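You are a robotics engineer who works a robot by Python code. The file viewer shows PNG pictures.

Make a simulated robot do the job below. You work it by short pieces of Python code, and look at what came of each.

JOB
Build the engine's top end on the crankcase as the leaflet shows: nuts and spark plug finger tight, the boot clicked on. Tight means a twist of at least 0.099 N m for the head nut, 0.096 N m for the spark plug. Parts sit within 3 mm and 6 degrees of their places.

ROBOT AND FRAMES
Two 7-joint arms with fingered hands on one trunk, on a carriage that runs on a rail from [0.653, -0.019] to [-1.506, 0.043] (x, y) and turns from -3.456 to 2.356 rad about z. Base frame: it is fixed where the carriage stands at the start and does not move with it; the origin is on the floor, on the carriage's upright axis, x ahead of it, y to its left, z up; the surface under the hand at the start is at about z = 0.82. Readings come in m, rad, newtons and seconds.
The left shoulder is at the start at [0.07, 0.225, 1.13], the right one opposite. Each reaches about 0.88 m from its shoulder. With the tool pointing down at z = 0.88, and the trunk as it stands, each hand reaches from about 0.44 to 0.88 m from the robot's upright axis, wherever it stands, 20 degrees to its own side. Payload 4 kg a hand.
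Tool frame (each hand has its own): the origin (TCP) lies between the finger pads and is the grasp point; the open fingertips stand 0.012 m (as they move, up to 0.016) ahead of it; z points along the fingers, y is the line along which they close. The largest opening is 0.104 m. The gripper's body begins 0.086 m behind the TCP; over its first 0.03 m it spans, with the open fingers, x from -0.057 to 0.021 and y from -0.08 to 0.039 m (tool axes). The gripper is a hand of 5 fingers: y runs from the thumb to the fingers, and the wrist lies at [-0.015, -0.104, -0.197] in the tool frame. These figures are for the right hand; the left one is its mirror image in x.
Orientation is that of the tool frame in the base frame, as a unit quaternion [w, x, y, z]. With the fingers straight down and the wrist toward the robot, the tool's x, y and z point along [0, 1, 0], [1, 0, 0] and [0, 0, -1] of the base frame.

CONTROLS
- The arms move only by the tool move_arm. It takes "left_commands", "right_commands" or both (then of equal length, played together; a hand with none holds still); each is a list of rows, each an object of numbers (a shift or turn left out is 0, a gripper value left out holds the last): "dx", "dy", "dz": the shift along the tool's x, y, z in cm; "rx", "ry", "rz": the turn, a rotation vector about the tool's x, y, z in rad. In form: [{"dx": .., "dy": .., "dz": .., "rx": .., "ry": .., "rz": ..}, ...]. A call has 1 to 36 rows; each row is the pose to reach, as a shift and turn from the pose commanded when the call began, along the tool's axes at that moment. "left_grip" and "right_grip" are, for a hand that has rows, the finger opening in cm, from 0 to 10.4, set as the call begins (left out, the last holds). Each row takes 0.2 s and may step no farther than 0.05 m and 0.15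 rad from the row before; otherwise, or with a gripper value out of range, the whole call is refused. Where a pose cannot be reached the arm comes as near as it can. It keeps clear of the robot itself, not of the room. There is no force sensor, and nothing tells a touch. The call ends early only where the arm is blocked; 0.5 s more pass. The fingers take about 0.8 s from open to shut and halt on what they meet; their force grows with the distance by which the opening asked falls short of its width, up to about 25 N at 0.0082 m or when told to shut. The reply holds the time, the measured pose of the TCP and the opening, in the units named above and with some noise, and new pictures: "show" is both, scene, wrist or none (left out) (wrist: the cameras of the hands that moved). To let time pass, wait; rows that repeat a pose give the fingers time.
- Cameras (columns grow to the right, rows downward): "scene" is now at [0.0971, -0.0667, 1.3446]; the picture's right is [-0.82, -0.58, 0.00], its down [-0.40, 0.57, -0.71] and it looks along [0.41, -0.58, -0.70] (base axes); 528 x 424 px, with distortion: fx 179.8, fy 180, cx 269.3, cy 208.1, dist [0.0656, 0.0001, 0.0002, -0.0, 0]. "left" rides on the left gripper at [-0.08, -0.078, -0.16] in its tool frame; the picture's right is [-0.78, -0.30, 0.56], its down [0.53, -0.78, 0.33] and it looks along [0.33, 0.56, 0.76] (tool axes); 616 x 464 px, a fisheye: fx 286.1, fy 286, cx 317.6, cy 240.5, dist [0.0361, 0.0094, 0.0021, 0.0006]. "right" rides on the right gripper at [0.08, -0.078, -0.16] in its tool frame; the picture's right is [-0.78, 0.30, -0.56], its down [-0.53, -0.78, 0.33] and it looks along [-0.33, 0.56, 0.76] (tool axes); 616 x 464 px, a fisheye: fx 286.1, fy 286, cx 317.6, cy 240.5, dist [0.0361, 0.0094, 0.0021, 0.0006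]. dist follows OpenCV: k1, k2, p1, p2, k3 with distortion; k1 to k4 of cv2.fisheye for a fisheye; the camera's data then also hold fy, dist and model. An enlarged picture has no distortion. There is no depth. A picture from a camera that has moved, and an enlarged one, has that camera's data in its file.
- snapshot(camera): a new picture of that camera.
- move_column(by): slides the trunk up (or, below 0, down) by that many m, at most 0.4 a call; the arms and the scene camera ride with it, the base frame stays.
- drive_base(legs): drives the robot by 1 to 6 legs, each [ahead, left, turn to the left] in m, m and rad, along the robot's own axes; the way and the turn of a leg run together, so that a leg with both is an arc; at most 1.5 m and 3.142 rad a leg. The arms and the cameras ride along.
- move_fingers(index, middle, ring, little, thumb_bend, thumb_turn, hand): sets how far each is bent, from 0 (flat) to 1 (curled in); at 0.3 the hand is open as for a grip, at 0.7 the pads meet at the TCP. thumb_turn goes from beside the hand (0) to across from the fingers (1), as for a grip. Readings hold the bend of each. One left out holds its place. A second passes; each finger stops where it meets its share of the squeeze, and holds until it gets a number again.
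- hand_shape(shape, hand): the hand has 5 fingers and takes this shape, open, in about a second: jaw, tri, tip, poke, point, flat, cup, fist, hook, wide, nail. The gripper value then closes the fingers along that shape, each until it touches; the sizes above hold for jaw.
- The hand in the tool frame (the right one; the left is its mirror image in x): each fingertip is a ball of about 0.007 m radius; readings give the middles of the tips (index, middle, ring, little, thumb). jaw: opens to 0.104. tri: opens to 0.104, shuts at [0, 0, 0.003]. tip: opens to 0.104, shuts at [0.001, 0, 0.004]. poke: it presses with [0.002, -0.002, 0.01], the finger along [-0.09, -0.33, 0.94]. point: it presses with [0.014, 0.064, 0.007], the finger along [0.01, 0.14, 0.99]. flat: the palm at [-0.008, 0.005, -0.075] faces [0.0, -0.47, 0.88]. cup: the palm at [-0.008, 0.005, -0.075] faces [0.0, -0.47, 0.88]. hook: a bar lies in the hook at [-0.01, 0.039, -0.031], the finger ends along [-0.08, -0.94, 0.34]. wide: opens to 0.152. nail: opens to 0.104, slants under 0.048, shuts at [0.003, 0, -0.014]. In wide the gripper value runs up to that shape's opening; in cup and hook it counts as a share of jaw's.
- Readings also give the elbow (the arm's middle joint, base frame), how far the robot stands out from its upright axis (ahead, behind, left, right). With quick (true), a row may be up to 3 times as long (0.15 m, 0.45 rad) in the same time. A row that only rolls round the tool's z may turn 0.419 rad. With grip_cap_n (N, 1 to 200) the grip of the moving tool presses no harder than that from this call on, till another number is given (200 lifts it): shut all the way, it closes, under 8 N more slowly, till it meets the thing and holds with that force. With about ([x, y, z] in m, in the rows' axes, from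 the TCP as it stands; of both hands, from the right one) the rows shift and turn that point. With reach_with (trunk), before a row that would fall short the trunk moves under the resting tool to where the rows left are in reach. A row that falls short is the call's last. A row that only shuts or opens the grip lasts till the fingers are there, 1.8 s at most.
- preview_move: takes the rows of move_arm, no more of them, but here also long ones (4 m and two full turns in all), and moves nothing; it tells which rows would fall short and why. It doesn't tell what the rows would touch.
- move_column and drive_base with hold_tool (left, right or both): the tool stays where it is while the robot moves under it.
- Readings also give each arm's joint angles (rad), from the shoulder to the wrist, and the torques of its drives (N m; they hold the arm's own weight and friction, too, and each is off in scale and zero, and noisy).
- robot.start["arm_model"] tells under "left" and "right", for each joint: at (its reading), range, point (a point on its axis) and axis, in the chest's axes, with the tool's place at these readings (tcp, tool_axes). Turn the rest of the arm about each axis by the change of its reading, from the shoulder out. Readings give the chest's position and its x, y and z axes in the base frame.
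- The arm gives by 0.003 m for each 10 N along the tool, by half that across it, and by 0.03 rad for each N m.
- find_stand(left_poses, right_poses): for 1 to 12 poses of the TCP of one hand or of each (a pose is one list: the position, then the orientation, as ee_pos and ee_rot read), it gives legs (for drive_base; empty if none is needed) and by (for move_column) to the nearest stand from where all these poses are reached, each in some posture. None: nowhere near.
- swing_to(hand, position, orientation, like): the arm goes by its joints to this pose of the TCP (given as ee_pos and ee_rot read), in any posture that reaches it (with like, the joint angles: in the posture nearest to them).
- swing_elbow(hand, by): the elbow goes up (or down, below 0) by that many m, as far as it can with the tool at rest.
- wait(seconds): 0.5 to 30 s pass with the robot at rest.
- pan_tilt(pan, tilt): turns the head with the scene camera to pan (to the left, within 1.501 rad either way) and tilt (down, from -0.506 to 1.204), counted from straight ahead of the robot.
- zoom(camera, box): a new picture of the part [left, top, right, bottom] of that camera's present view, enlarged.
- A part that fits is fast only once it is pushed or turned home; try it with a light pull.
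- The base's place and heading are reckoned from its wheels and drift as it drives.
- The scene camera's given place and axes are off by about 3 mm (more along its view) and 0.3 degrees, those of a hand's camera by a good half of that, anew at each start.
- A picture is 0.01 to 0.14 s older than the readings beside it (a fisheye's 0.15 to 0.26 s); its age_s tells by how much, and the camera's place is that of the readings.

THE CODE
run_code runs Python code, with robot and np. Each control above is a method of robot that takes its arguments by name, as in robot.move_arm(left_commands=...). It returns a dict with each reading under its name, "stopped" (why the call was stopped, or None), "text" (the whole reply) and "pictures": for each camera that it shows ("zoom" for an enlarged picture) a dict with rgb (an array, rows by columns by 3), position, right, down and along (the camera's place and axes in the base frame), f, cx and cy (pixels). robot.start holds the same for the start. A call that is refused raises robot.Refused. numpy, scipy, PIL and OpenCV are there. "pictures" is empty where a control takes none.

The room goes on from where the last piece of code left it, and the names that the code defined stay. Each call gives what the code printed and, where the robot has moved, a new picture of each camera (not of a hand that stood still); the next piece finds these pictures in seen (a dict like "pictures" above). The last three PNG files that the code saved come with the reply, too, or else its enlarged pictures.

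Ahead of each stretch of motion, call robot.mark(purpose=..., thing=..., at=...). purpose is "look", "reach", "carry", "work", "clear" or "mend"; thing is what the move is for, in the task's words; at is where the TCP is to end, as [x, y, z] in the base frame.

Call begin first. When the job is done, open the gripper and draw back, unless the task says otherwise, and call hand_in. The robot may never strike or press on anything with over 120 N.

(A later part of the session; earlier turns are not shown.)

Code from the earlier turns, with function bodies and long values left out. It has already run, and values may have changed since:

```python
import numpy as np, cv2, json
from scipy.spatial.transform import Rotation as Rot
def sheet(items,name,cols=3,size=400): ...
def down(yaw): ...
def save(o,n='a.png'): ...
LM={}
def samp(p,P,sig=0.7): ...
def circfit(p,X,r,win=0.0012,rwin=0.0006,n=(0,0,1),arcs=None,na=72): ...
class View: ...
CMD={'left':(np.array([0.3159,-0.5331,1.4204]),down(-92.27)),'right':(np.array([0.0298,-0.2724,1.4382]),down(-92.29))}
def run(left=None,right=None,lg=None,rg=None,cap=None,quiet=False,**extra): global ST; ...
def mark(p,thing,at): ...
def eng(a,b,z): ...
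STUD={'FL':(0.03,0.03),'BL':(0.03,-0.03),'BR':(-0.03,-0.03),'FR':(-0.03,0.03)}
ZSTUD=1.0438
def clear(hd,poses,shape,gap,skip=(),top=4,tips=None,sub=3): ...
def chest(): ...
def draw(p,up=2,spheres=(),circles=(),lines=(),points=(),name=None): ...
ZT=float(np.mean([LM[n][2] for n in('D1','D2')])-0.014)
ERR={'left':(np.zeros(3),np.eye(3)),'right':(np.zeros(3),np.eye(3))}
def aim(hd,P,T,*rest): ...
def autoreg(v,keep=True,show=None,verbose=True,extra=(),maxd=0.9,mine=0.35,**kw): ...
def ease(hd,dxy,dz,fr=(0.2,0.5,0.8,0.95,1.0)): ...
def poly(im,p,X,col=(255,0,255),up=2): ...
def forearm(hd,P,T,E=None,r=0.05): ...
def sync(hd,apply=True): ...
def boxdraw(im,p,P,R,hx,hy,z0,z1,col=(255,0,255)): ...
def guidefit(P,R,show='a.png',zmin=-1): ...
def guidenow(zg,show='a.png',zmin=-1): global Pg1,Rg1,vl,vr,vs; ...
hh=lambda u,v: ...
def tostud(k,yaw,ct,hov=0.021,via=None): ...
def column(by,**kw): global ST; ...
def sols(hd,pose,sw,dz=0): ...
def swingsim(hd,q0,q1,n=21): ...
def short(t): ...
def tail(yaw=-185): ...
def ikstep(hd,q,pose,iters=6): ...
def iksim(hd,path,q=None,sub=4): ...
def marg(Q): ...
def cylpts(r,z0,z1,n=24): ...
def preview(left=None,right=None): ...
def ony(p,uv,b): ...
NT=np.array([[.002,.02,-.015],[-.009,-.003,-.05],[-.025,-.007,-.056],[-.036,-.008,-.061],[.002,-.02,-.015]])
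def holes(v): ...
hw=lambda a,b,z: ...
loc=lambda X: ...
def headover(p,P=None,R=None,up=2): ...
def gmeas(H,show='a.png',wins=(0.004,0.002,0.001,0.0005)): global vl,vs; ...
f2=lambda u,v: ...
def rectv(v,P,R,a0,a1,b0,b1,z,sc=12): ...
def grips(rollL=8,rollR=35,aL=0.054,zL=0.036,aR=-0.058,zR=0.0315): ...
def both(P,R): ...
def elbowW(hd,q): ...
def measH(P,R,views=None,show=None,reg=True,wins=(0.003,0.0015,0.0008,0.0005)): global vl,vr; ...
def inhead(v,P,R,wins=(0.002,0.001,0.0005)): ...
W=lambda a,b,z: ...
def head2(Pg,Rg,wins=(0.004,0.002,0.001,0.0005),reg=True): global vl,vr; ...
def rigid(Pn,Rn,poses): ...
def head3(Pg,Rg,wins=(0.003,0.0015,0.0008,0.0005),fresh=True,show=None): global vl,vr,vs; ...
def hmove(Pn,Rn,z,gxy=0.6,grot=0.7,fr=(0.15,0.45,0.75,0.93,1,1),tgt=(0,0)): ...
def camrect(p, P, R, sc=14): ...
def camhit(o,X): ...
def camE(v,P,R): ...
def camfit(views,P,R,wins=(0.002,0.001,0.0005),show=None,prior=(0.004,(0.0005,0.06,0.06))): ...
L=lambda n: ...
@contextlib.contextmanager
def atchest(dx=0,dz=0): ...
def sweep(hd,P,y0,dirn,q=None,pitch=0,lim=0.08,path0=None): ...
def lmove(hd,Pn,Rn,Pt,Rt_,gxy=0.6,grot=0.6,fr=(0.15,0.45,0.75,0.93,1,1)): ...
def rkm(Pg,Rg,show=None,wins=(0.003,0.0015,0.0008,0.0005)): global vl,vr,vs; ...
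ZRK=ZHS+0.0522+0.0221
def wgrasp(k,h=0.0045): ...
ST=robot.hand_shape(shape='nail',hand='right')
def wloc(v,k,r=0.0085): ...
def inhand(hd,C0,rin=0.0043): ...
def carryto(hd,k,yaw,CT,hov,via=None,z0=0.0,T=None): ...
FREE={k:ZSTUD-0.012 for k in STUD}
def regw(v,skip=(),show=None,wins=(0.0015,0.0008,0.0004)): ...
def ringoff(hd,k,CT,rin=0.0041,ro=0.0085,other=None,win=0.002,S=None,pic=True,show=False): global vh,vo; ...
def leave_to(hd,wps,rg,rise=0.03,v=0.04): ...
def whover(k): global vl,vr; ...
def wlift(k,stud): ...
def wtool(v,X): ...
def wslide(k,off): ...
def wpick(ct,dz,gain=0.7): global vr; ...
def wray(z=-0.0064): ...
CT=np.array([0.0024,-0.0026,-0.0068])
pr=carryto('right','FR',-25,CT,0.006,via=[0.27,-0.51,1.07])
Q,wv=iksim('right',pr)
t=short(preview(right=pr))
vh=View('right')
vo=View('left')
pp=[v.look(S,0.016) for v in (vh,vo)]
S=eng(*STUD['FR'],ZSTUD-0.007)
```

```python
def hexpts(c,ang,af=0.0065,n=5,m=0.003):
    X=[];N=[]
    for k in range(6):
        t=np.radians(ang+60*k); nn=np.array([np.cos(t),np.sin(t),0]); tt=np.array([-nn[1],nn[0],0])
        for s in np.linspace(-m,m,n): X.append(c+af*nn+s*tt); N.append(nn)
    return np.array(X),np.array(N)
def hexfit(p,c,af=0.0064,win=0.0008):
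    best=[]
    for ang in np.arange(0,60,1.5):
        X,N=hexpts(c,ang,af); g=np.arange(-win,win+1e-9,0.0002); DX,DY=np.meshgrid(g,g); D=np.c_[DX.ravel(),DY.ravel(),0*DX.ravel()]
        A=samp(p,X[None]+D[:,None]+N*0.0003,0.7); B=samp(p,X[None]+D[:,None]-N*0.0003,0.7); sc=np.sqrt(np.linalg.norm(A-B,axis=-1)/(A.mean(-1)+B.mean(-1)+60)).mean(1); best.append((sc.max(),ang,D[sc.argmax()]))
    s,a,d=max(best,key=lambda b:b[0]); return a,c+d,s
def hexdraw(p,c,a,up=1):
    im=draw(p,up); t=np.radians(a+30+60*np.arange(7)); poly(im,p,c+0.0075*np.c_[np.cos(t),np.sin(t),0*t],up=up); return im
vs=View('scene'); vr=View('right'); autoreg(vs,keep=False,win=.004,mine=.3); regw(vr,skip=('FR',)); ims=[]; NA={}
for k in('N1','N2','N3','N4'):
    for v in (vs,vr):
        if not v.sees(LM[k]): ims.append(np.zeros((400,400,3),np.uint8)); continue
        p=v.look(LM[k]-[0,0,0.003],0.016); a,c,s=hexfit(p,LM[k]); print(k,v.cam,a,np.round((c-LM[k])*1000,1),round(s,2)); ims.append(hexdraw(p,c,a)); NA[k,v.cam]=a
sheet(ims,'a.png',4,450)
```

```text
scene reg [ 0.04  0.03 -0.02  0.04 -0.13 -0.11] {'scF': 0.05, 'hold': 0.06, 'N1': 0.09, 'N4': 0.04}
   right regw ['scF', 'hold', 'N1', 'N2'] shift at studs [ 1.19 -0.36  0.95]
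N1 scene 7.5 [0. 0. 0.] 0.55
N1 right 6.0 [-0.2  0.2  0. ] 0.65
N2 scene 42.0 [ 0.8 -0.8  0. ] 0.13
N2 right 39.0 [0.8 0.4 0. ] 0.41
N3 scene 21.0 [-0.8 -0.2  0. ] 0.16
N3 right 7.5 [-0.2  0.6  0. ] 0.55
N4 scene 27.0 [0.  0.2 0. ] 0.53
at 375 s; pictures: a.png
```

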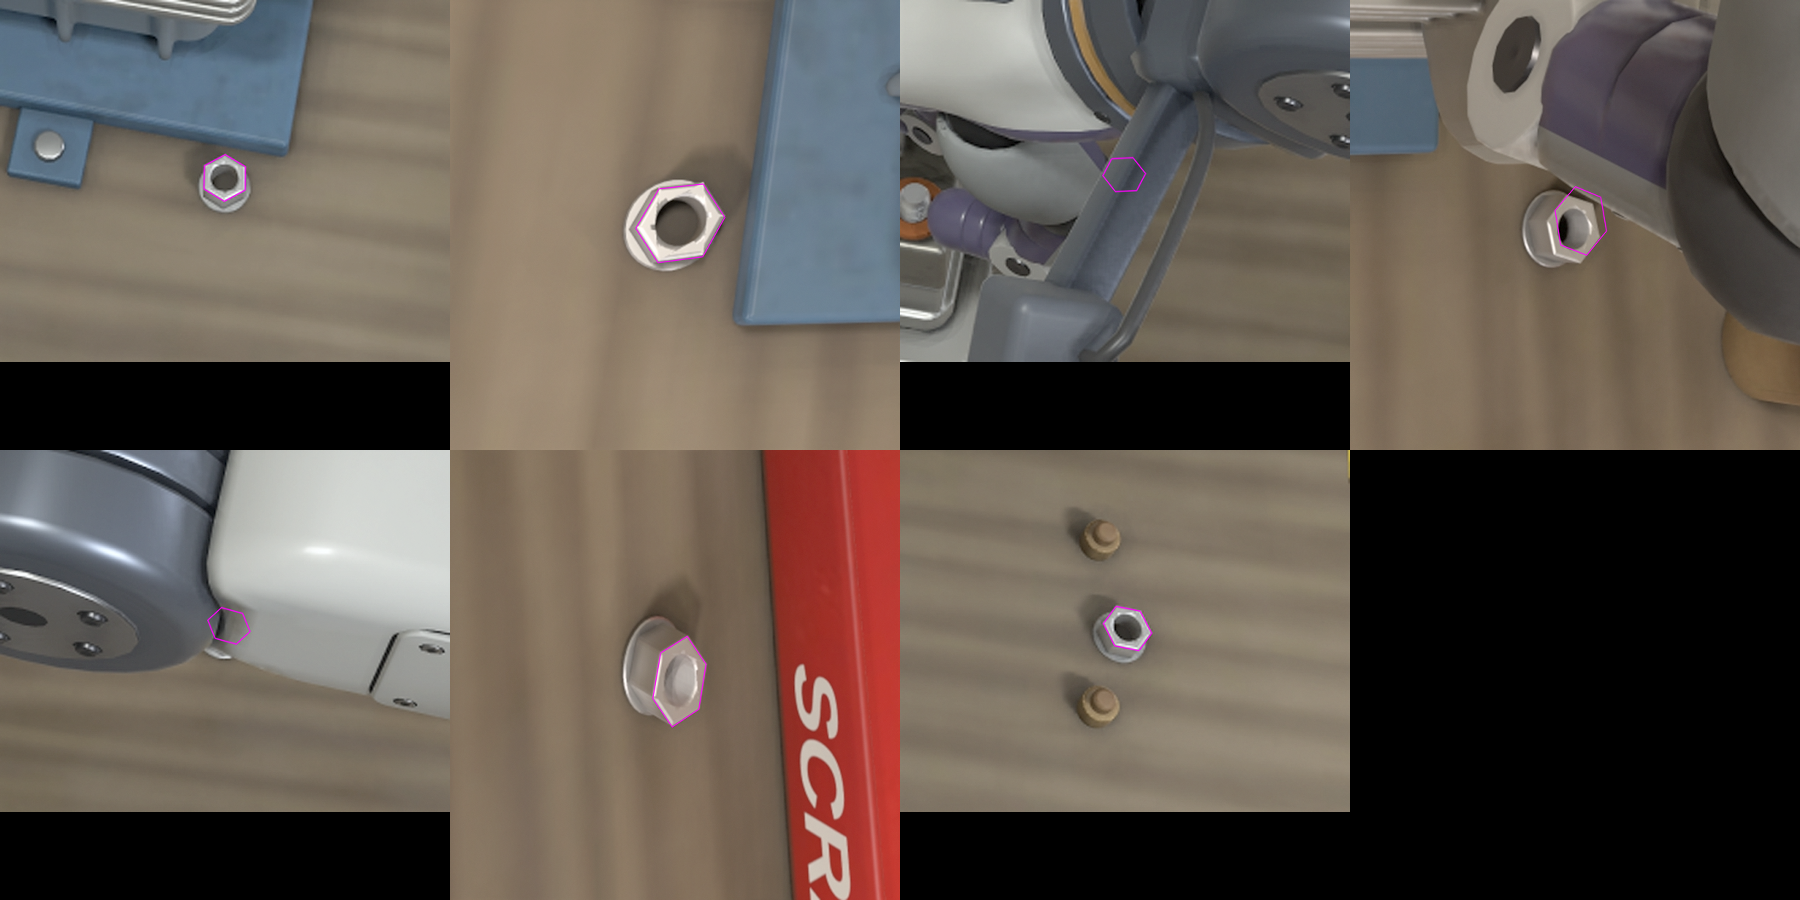

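```python
import inspect
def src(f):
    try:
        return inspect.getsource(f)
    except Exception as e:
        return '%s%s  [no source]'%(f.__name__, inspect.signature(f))
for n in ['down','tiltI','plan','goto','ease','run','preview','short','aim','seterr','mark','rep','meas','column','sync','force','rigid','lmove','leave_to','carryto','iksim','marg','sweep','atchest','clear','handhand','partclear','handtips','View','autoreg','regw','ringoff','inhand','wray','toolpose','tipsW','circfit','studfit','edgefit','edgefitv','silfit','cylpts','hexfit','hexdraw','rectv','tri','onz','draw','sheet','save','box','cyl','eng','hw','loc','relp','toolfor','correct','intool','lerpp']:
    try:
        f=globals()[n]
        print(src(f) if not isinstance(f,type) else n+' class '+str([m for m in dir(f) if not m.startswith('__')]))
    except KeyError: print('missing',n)
```

```text
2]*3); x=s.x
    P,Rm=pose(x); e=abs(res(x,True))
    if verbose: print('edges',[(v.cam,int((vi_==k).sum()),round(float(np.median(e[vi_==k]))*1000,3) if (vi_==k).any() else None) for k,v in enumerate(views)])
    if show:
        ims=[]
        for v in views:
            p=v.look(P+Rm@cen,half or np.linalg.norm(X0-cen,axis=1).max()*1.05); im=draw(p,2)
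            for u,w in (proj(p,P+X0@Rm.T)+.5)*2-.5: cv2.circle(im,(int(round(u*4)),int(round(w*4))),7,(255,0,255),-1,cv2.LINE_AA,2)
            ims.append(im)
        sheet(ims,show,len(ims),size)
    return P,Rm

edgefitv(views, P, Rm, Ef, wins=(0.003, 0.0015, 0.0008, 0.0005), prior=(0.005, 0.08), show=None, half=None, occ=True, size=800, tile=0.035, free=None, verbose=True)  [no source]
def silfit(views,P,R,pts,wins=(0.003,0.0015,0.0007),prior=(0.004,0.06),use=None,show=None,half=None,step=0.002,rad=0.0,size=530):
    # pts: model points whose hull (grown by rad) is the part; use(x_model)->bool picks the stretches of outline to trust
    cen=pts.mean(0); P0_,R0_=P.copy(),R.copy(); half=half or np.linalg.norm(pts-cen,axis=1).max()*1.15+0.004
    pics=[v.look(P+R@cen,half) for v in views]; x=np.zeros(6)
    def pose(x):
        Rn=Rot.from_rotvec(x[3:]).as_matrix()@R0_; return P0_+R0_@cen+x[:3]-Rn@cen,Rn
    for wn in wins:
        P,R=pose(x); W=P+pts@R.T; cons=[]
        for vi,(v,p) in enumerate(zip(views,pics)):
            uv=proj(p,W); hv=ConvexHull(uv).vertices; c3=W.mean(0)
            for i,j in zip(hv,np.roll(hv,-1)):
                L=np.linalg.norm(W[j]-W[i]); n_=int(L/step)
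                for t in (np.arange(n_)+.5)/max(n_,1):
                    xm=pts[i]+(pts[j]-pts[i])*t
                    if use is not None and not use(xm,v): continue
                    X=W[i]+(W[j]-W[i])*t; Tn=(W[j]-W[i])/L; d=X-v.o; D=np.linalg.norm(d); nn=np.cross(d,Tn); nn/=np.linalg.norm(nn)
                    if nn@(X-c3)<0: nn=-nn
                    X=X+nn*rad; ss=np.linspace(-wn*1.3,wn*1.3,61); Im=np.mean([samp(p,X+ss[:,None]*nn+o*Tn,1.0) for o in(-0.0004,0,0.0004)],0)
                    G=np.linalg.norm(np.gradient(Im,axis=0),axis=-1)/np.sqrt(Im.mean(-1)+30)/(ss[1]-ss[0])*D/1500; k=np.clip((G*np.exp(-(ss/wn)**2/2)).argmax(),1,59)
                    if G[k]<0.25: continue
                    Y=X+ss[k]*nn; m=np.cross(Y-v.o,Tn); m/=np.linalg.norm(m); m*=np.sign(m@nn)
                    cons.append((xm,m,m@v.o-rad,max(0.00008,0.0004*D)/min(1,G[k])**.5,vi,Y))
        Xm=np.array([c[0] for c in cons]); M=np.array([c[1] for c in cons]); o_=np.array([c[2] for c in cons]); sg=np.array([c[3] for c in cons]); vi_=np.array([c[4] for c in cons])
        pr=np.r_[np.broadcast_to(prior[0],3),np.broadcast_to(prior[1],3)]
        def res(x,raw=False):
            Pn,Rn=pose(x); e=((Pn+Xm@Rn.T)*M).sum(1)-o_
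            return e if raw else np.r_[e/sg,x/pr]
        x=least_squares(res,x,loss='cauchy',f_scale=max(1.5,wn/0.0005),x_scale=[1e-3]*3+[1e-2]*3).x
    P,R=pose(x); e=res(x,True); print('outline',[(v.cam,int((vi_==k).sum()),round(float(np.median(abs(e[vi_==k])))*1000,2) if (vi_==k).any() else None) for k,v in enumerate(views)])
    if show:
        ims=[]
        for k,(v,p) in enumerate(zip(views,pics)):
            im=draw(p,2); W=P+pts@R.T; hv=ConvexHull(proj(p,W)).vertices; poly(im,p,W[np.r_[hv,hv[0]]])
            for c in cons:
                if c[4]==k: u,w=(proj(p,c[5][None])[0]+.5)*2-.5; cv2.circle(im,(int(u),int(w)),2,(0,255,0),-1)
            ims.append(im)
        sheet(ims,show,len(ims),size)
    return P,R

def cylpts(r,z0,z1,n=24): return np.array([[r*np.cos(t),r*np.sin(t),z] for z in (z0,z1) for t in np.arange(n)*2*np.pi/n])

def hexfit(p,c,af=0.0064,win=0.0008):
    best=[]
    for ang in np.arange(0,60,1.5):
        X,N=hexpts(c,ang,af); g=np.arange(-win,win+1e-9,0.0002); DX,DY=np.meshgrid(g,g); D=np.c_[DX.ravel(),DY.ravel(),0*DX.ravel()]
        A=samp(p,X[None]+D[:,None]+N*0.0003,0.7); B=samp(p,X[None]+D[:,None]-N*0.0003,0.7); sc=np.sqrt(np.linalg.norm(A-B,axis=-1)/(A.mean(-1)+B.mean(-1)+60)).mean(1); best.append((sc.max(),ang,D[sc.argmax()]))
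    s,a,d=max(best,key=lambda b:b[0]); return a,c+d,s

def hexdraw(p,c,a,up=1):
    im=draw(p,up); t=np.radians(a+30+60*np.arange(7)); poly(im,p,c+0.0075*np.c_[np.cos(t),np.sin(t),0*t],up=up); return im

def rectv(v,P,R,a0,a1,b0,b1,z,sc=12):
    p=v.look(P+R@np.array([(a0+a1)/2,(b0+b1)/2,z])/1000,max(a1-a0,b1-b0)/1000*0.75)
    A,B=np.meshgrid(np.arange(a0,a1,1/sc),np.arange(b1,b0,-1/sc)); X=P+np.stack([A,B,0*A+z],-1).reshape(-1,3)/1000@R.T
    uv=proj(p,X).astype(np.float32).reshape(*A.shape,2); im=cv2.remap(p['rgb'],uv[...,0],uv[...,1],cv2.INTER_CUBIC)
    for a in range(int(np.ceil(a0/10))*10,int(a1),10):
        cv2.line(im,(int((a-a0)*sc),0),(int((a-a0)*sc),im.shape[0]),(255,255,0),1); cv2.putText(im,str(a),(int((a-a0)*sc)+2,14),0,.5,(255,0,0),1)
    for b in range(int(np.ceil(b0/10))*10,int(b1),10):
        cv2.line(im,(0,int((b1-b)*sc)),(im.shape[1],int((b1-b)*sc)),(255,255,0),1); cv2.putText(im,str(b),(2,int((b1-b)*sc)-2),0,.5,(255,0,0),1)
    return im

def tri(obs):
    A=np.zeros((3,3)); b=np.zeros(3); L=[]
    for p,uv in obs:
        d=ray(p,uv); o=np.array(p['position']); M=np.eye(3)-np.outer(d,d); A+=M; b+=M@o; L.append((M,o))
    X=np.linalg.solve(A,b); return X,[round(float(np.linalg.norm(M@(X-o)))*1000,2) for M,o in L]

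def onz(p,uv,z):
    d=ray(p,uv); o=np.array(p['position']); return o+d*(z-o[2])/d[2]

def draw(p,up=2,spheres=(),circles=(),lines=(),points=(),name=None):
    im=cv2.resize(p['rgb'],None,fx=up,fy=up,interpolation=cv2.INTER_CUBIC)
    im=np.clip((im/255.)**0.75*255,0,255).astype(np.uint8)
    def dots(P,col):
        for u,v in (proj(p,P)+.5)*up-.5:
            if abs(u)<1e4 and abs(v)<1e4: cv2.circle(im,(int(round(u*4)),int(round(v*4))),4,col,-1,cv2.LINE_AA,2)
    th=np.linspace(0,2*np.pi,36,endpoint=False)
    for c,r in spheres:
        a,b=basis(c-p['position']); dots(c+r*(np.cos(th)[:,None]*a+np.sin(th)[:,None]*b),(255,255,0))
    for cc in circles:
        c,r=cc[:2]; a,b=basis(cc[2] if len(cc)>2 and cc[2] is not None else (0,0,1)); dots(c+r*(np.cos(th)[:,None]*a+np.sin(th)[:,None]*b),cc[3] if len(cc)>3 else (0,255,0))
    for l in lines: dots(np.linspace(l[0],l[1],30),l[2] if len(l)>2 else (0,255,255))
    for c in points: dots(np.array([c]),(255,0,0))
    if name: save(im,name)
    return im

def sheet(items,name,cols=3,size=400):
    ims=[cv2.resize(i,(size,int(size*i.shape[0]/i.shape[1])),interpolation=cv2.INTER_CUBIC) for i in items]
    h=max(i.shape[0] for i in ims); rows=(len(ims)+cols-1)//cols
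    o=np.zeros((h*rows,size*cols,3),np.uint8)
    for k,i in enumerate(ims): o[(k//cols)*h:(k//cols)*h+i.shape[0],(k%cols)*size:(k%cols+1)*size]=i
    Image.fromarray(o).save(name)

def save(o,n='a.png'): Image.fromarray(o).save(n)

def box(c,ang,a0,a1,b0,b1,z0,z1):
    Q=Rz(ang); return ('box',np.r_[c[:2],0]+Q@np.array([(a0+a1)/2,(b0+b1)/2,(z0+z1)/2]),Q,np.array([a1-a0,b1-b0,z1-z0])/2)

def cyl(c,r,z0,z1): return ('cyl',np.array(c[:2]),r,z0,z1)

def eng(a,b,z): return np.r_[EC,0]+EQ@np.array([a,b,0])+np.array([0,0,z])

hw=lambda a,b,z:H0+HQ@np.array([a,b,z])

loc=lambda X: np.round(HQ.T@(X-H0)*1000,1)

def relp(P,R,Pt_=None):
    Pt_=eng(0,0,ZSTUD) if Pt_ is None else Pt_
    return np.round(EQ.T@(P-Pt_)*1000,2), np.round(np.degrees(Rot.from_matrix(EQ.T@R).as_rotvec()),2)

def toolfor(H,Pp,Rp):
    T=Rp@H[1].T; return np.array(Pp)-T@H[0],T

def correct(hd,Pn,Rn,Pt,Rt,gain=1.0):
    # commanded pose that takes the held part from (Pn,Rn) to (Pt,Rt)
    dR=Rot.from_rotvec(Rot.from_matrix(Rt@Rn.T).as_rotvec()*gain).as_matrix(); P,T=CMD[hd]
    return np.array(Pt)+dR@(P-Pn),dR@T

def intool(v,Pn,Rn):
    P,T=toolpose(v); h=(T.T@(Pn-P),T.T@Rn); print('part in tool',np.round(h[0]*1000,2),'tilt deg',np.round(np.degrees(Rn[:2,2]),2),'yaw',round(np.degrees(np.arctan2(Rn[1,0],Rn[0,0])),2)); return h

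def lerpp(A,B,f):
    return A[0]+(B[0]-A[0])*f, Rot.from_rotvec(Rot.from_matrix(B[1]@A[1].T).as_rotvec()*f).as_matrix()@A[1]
at 375 s; pictures: none, as the robot has not moved
```

```python
vs=View('scene'); save(vs.base['rgb'],'a.png')
vl=View('left'); vr=View('right')
sheet([vl.base['rgb'],vr.base['rgb']],'b.png',2,800)
print(ST['text'])
print({k:np.round(v,4) for k,v in LM.items()})
```

```text
t: 374.7
left_ee_pos: [0.6816, -0.4406, 0.9868]
left_ee_rot: [0.0, 0.906, -0.423, 0.003]
left_finger_gap: 0.0817
left_shape: tri
left_bend: [0.39, 0.39, 0.95, 0.96, 0.39, 0.98]
left_fingertips: [[-0.0088, 0.0486, 0.004], [0.0089, 0.0481, 0.0033], [0.0245, -0.0067, -0.0557], [0.0357, -0.0077, -0.062], [0.0005, -0.048, 0.0033]]
left_joint angles: [0.34, 1.26, -0.967, 1.908, 1.264, -0.51, -0.337]
left_joint torques: [5.86, 14.91, 5.86, 3.3, 0.4, 0.95, -0.03]
left_elbow: [0.9389, -0.1538, 1.3305]
right_ee_pos: [0.4574, -0.4367, 1.0275]
right_ee_rot: [0.0, 0.843, 0.538, -0.002]
right_finger_gap: 0.0101
right_shape: nail
right_bend: [0.74, 1.0, 1.0, 1.0, 0.5, 1.0]
right_fingertips: [[0.0035, 0.0112, -0.0128], [-0.0084, -0.0032, -0.0567], [-0.0257, -0.0052, -0.0636], [-0.0368, -0.0056, -0.0695], [0.0015, -0.0151, -0.0143]]
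right_joint angles: [1.002, 0.407, -1.578, 1.824, 0.791, -0.867, 0.356]
right_joint torques: [16.6, -0.78, 5.38, 3.7, -0.16, 0.68, 0.08]
right_elbow: [0.0454, -0.3375, 1.2654]
right joints allow a turn about the tool's z of: [1.745, -3.142]
trunk travel left (down, up): [-0.933, 0.007]
robot x, y, heading: [0.4042, -0.0133, -1.607]
stands out: [0.489, 0.228, 0.617, 2.128]
chest position: [0.4, -0.0112, 1.438]
chest axes: [[-0.0388, -0.9992, 0.0001], [0.9992, -0.0388, 0.0], [0.0, 0.0001, 1.0]]
head pan, tilt: [0.201, 1.002]
{'D1': array([ 0.5484, -0.3602,  0.8333]), 'D2': array([ 0.5996, -0.3354,  0.8331]), 'D3': array([ 0.8137, -0.3505,  0.8331]), 'D4': array([ 0.8755, -0.517 ,  0.8329]), 'N1': array([ 0.4402, -0.3875,  0.8295]), 'N2': array([ 0.4006, -0.5613,  0.8295]), 'N3': array([ 0.2462, -0.6038,  0.8297]), 'N4': array([ 0.1834, -0.4299,  0.8295]), 'W1': array([ 0.4628, -0.3321,  0.8212]), 'W2': array([ 0.4466, -0.3483,  0.8211]), 'W3': array([ 0.4506, -0.5724,  0.8207]), 'W4': array([ 0.178 , -0.5498,  0.8209]), 'bore': array([ 0.3153, -0.3869,  0.8892]), 'cyBL': array([ 0.3473, -0.4147,  0.8892]), 'cyBR': array([ 0.2875, -0.4191,  0.8892]), 'cyFL': array([ 0.343 , -0.3549,  0.8893]), 'cyFR': array([ 0.2832, -0.3593,  0.8893]), 'gA': array([ 0.9733, -0.3944,  0.8291]), 'gB': array([ 1.0292, -0.4147,  0.8227]), 'gC': array([ 1.0091, -0.4715,  0.8248]), 'gD': array([ 0.9517, -0.4503,  0.8321]), 'hdBL': array([ 0.3124, -0.5486,  0.8713]), 'hdBR': array([ 0.2524, -0.5468,  0.8713]), 'hdFL': array([ 0.3141, -0.4886,  0.8713]), 'hdFR': array([ 0.2541, -0.4869,  0.8713]), 'hdP': array([ 0.2263, -0.5161,  0.8573]), 'hold': array([ 0.6079, -0.3619,  0.8351]), 'oA': array([ 1.024 , -0.5228,  0.8215]), 'oB': array([ 0.9639, -0.5287,  0.829 ]), 'rkBL': array([ 0.8365, -0.5202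,  0.8412]), 'rkBR': array([ 0.7763, -0.5197,  0.8413]), 'rkFL': array([ 0.8368, -0.4602,  0.8412]), 'rkFR': array([ 0.7768, -0.4597,  0.8413]), 'sBL': array([ 0.5141, -0.4942,  1.0445]), 'sBR': array([ 0.4547, -0.4925,  1.0435]), 'sFL': array([ 0.5158, -0.4341,  1.0445]), 'sFR': array([ 0.4557, -0.4324,  1.0444]), 'scF': array([ 0.4969, -0.3896,  0.8281])}
at 375 s; pictures: a.png, b.png
```

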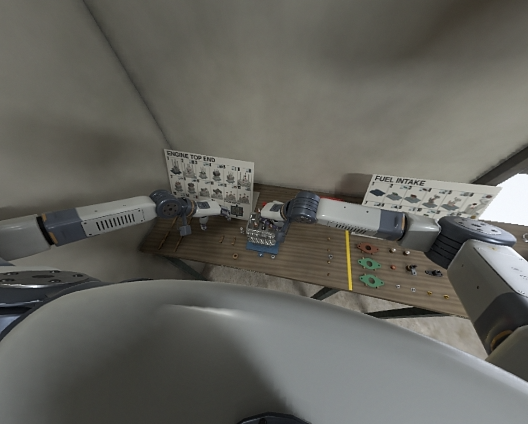

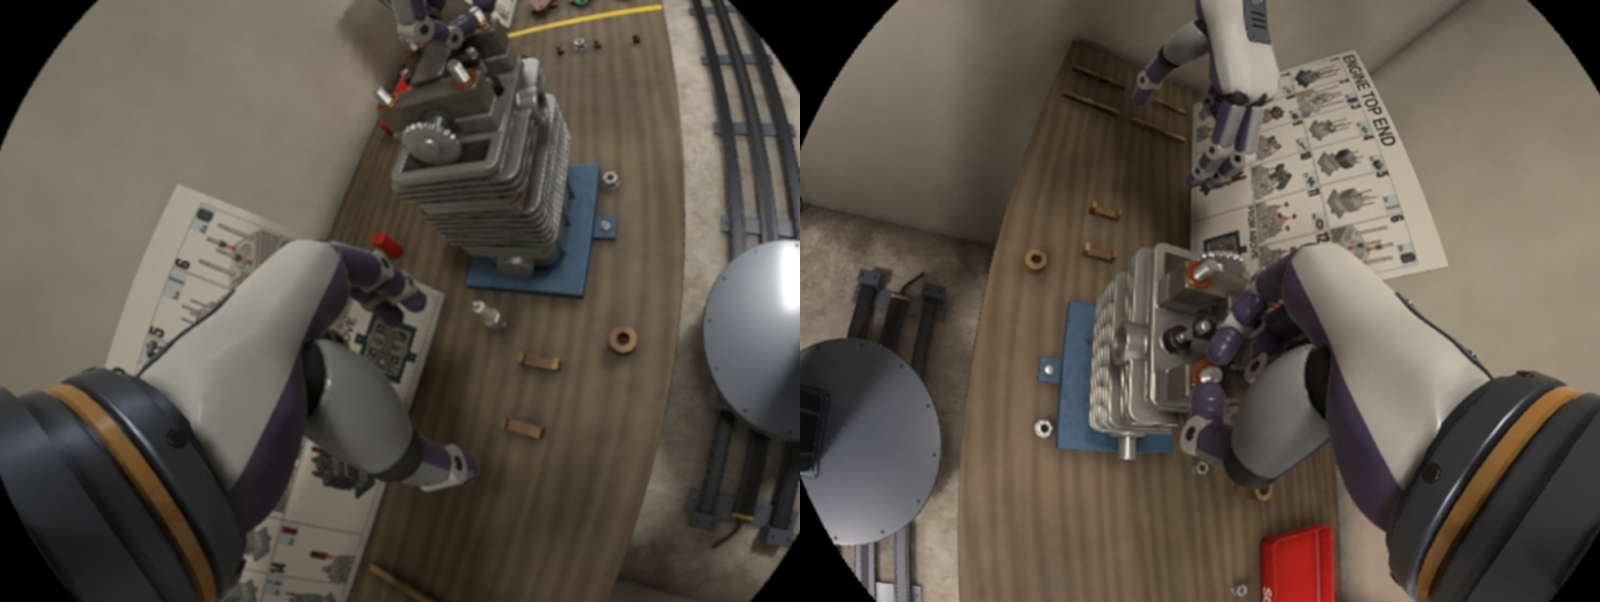

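```python
p=robot.zoom(camera='scene',box=[160,145,260,225])['pictures']['zoom']; save(cv2.resize(p['rgb'],None,fx=2,fy=2,interpolation=cv2.INTER_CUBIC),'a.png'); print(p['rgb'].shape)
p=robot.zoom(camera='right',box=[300,90,480,230])['pictures']['zoom']; save(cv2.resize(np.rot90(p['rgb']).copy(),None,fx=2,fy=2,interpolation=cv2.INTER_CUBIC),'b.png')
p=robot.zoom(camera='left',box=[210,200,360,464])['pictures']['zoom']; save(cv2.resize(np.rot90(p['rgb'],-1).copy(),None,fx=2,fy=2,interpolation=cv2.INTER_CUBIC),'c.png')
import os; print(sorted(os.listdir('.')))
```

```text
(425, 528, 3)
['.link', '.mark', '.new', '.shown', 'a.png', 'b.png', 'c.png', 'now.json', 'pics', 'printed.txt']
at 375 s; pictures: a.png, b.png, c.png
```

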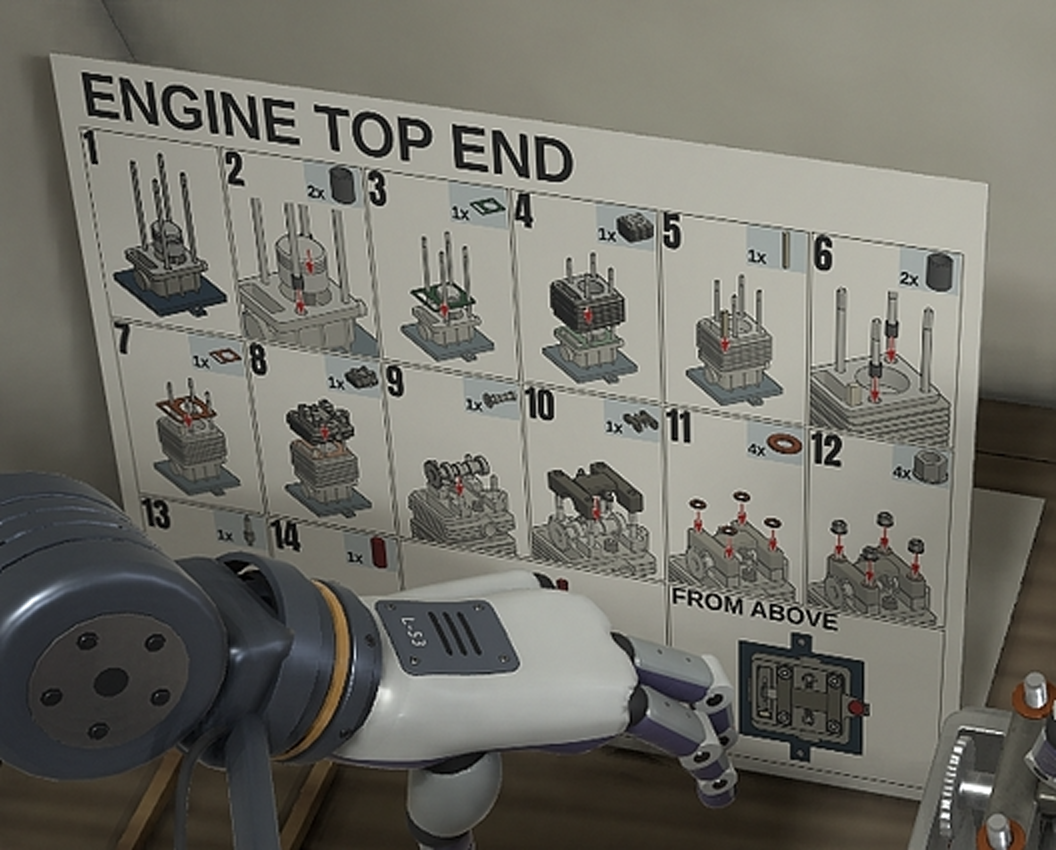

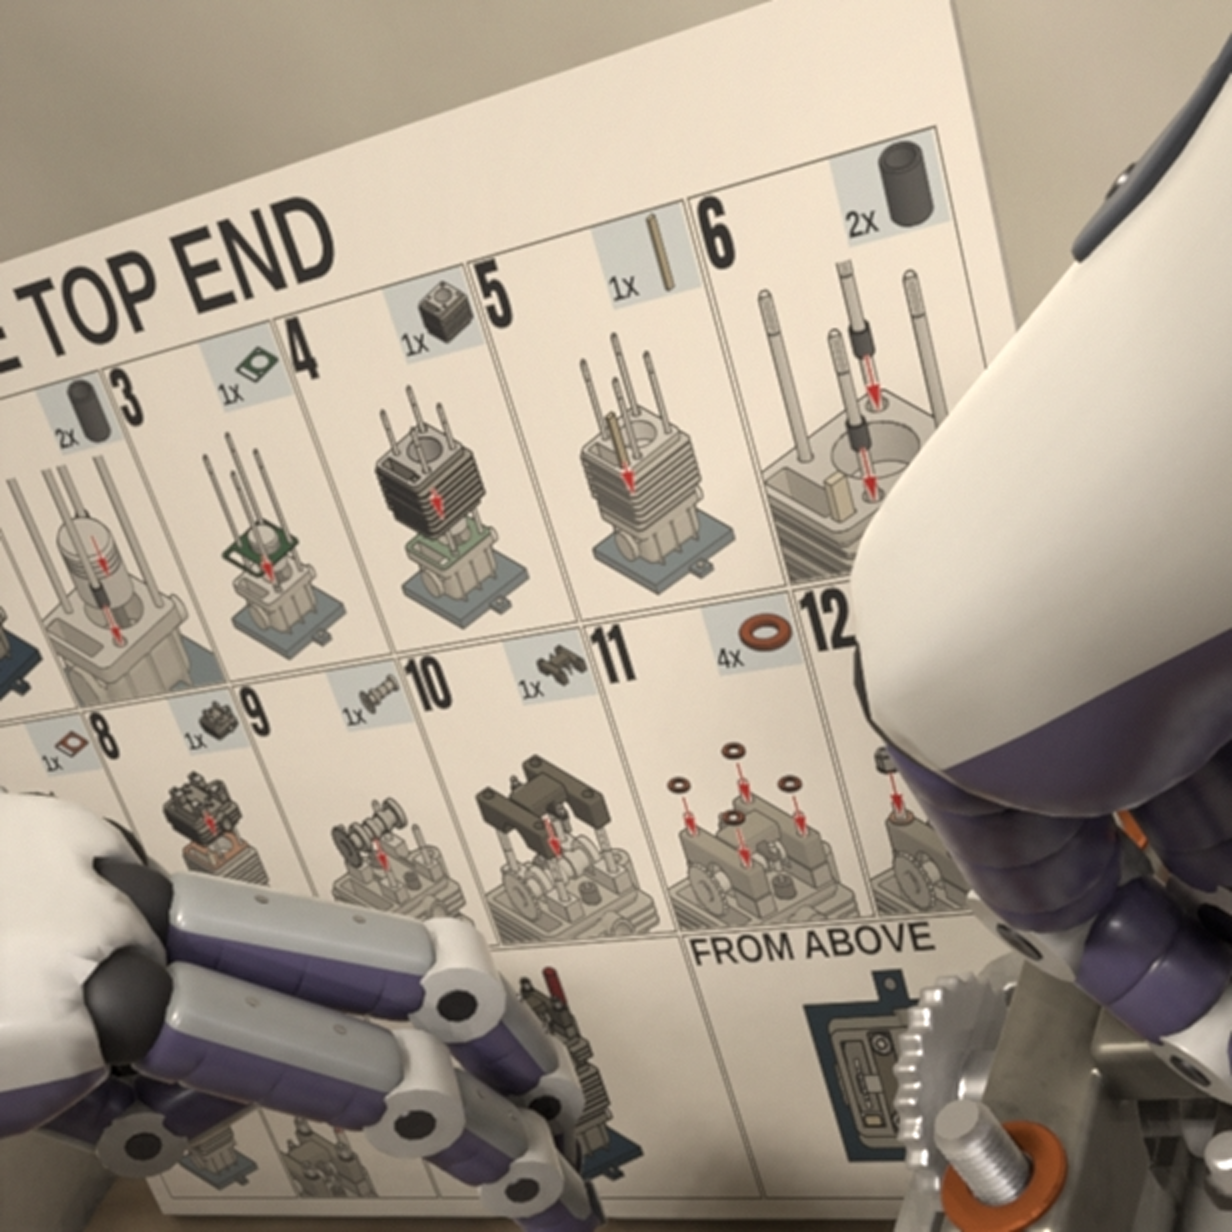

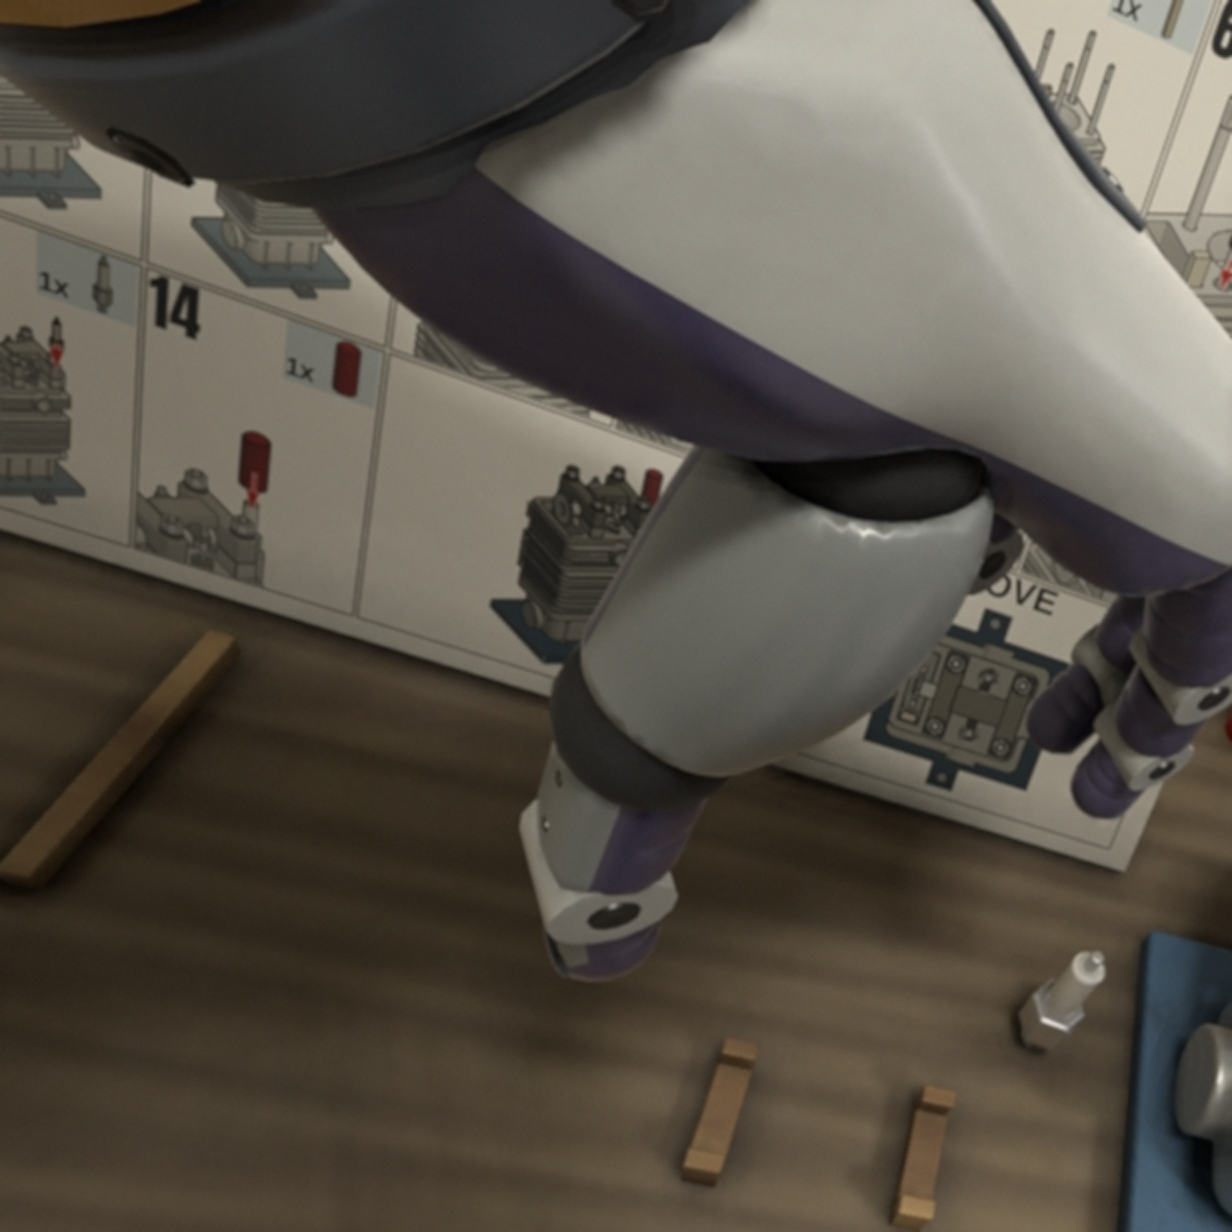

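```python
vr=View('right'); regw(vr,skip=('FR',))
vs=View('scene'); 
try: autoreg(vs,keep=False,win=.004,mine=.3)
except Exception as e: print(e)
ims=[]
for v in (vr,vs):
    for n in ['N1','N2','N3','N4']:
        if not v.sees(LM[n]): continue
        p=v.look(LM[n],0.016); a,c,s=hexfit(p,LM[n],win=0.0012); print(v.cam,n,a,np.round(c,4),round(s,3)); ims.append(hexdraw(p,c,a))
sheet(ims,'a.png',4,400)
```

```text
right regw ['scF', 'hold', 'N1', 'N2'] shift at studs [ 1.15 -0.32  0.98]
scene reg [ 0.04  0.03 -0.02  0.05 -0.13 -0.1 ] {'scF': 0.04, 'hold': 0.05, 'N1': 0.08, 'N4': 0.04}
right N1 7.5 [ 0.44   -0.3873  0.8295] 0.652
right N2 42.0 [ 0.4016 -0.5609  0.8295] 0.414
right N3 7.5 [ 0.2462 -0.6032  0.8297] 0.554
scene N1 7.5 [ 0.4402 -0.3875  0.8295] 0.552
scene N2 21.0 [ 0.4018 -0.5625  0.8295] 0.142
scene N3 22.5 [ 0.2452 -0.605   0.8297] 0.168
scene N4 25.5 [ 0.1834 -0.4297  0.8295] 0.528
at 375 s; pictures: a.png
```

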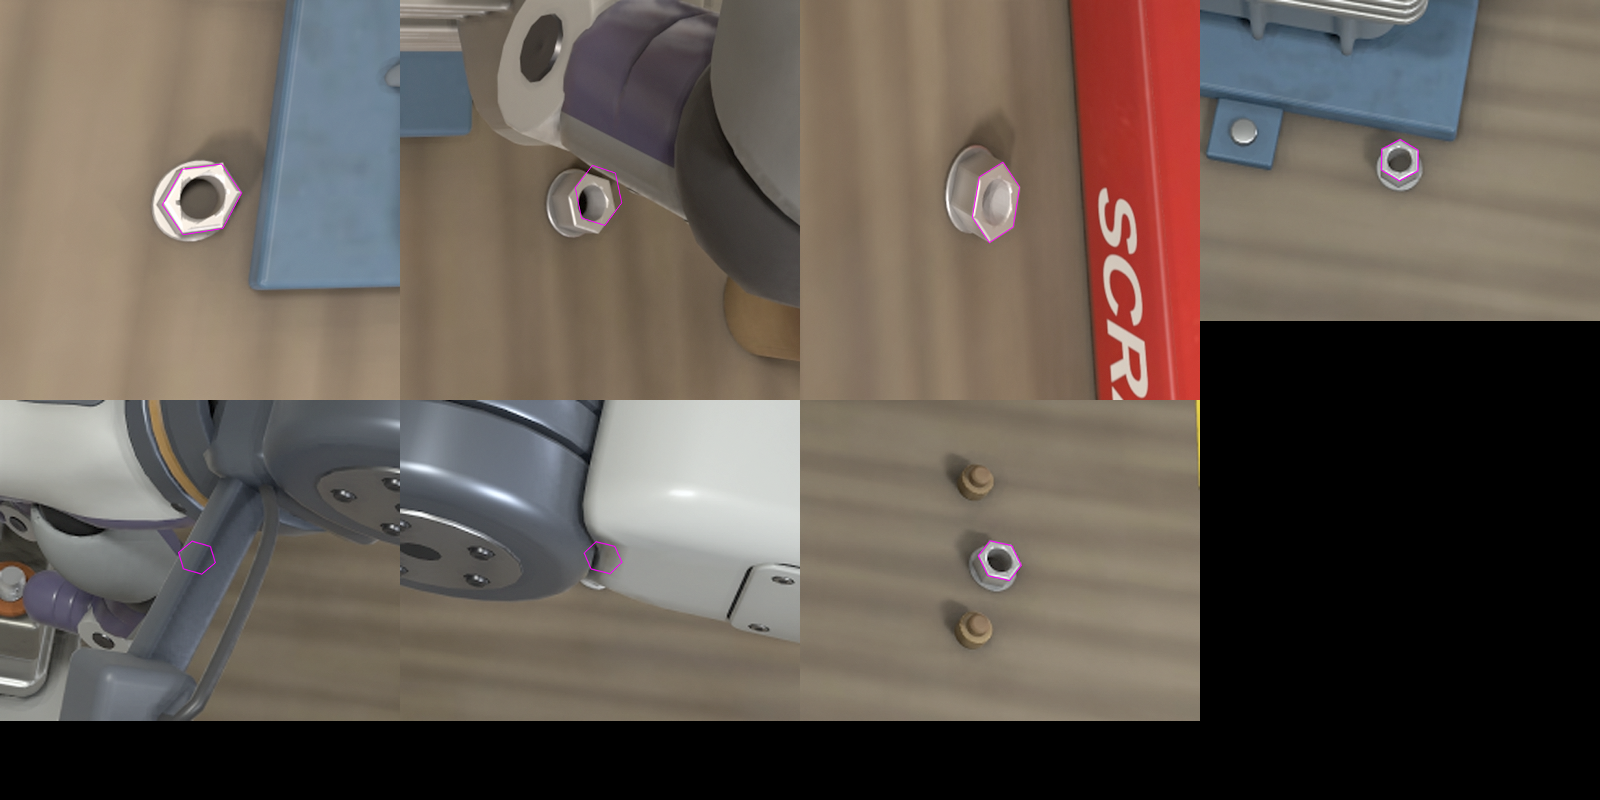

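```python
p=vr.look(LM['N2'],0.016); c,r,q=circfit(p,LM['N2'],0.0041,win=0.002,rwin=0.0002); print(c,r,q)
a,c2,s=hexfit(p,c,win=0.0002); print(a,c2,s)
im=rectv(vr,np.r_[c[:2],0],np.eye(3),-14,14,-14,14,829.5,sc=25)
sheet([im,hexdraw(p,c2,a)],'a.png',2,700)
for yaw in (-70,-10,-20,45):
    T=down(yaw); P=np.r_[LM['N2'][:2],ZT+0.012]
    print(yaw,clear('right',[(P+[0,0,0.1],T),(P,T)],'tip',0.026,skip=('N2','table')), clear('right',[(P+[0,0,0.06],T)],'tip',0.104,skip=('N2','table')))
```

```text
[ 0.3997 -0.5592  0.8295] 0.004359152850434331 0.37881814459913526
42.0 [ 0.3999 -0.559   0.8295] 0.5485922
-70 [(-26.6, 'cam', 'camera'), (-26.2, 'railR', 'camera'), (-23.4, 'headtop', 'camera'), (-22.4, 'boss', 'camera')] [(-0.0, 'bridge', 'camera'), (0.5, 'railR', 'camera'), (1.5, 'studFR', 'camera'), (4.7, 'studBR', 'camera')]
-10 [(25.0, 'guidehold', 'f3'), (31.2, 'base', 'f0'), (32.0, 'head', 'palm'), (32.3, 'cylinder', 'palm')] [(32.0, 'head', 'palm'), (38.4, 'cylinder', 'f0'), (41.4, 'headtop', 'palm'), (42.3, 'headport', 'f0')]
-20 [(23.2, 'guidehold', 'f3'), (35.0, 'base', 'f0'), (35.8, 'head', 'palm'), (35.9, 'cylinder', 'palm')] [(35.7, 'head', 'palm'), (43.9, 'cylinder', 'palm'), (45.8, 'headtop', 'palm'), (47.5, 'headport', 'f0')]
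45 [(12.4, 'base', 'f0'), (16.1, 'head', 'f0'), (16.2, 'cylinder', 'f0'), (22.6, 'guidehold', 'thumb')] [(-0.4, 'cylinder', 'f0'), (7.4, 'case', 'f0'), (10.2, 'head', 'f0'), (15.9, 'cyltop', 'f0')]
at 375 s; pictures: a.png
```

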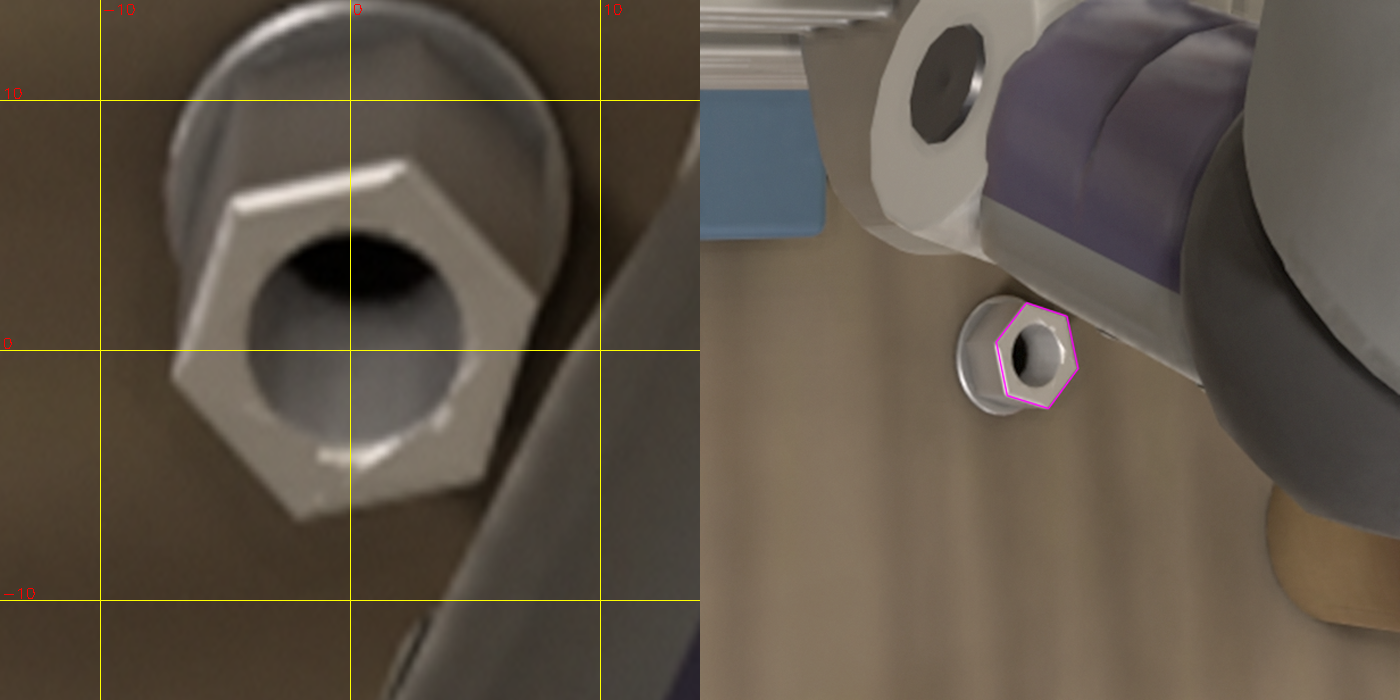

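```python
hd='right'
YN=-17; T=down(YN)
Ph=np.r_[LM['N2'][:2],ZT+0.05]
tg=aim('right',Ph,T)
pr=leave_to('right',[(np.array([0.392,-0.53,1.06]),T,0.06),(tg[0]+[-0.004,0,0.06],tg[1],0.03),tg],2.6,rise=0.032)
print(len(pr),short(preview(right=pr)))
print(clear('right',pr[4:],'nail',0.026,skip=('table',)), clear('right',[pr[-1]],'tip',0.104,skip=('table',)))
Q,wv=iksim('right',pr); print(marg(Q),wv,Q[-1])
```

```text
16 every row is in reach
[(8.8, 'studBR', 'f0'), (19.2, 'bridge', 'f0'), (21.4, 'railR', 'f0'), (28.7, 'adjust', 'f0')] [(35.6, 'head', 'palm'), (36.3, 'cylinder', 'palm'), (45.1, 'headtop', 'palm'), (45.2, 'cyltop', 'palm')]
[1.84 0.6  0.99 0.64 1.25 1.1  2.08] 0.0 [ 0.8648  0.2002 -1.49    0.8909  1.6109 -0.5932 -0.9185]
at 375 s; pictures: scene
```

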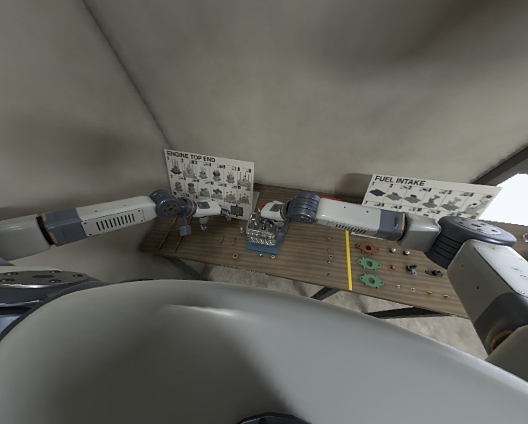

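```python
mark('clear','washer',CMD['right'][0]+[0,0,0.001])
ok=run(right=pr[:2],rg=2.6,cap=200,quiet=True)
mark('reach','head nut',Ph)
if ok: ok=run(right=pr[2:])
if ok:
    ST=robot.hand_shape(shape='tip',hand='right'); print(ST['t'],ST['stopped'],ST['right_fingertips'])
FREE['FR']=ZRK+0.003
vl=View('left'); regw(vl)
ims=[]
for k in STUD:
    S=eng(*STUD[k],ZRK+0.002); ims.append(draw(vl.look(S+[0,0,0.005],0.014),1,circles=[(S,0.0085)]))
sheet(ims,'a.png',4,400)
```

```text
t 379.3
right at [ 0.4021 -0.5622  0.8667] err mm [ 2.5 -0.6 -3.7] rot mrad [0.3 0.3 2.7] gap 0.0259 q [0.862, 0.188, -1.494, 0.871, 1.623, -0.588, -0.935] elbow [0.1163, -0.329, 1.2176] chest z 1.4383
  > right joints allow a turn about the tool's z of: [0.0, -0.524]
380.2 None [[0.0009, 0.0577, 0.0036], [-0.0098, -0.0045, -0.0468], [-0.0254, -0.0075, -0.055], [-0.0358, -0.0079, -0.0622], [0.0, -0.0559, 0.0026]]
   left regw ['scF', 'hold', 'N1', 'N4'] shift at studs [-0.01 -0.03  0.4 ]
at 381 s; pictures: scene, right, a.png
```

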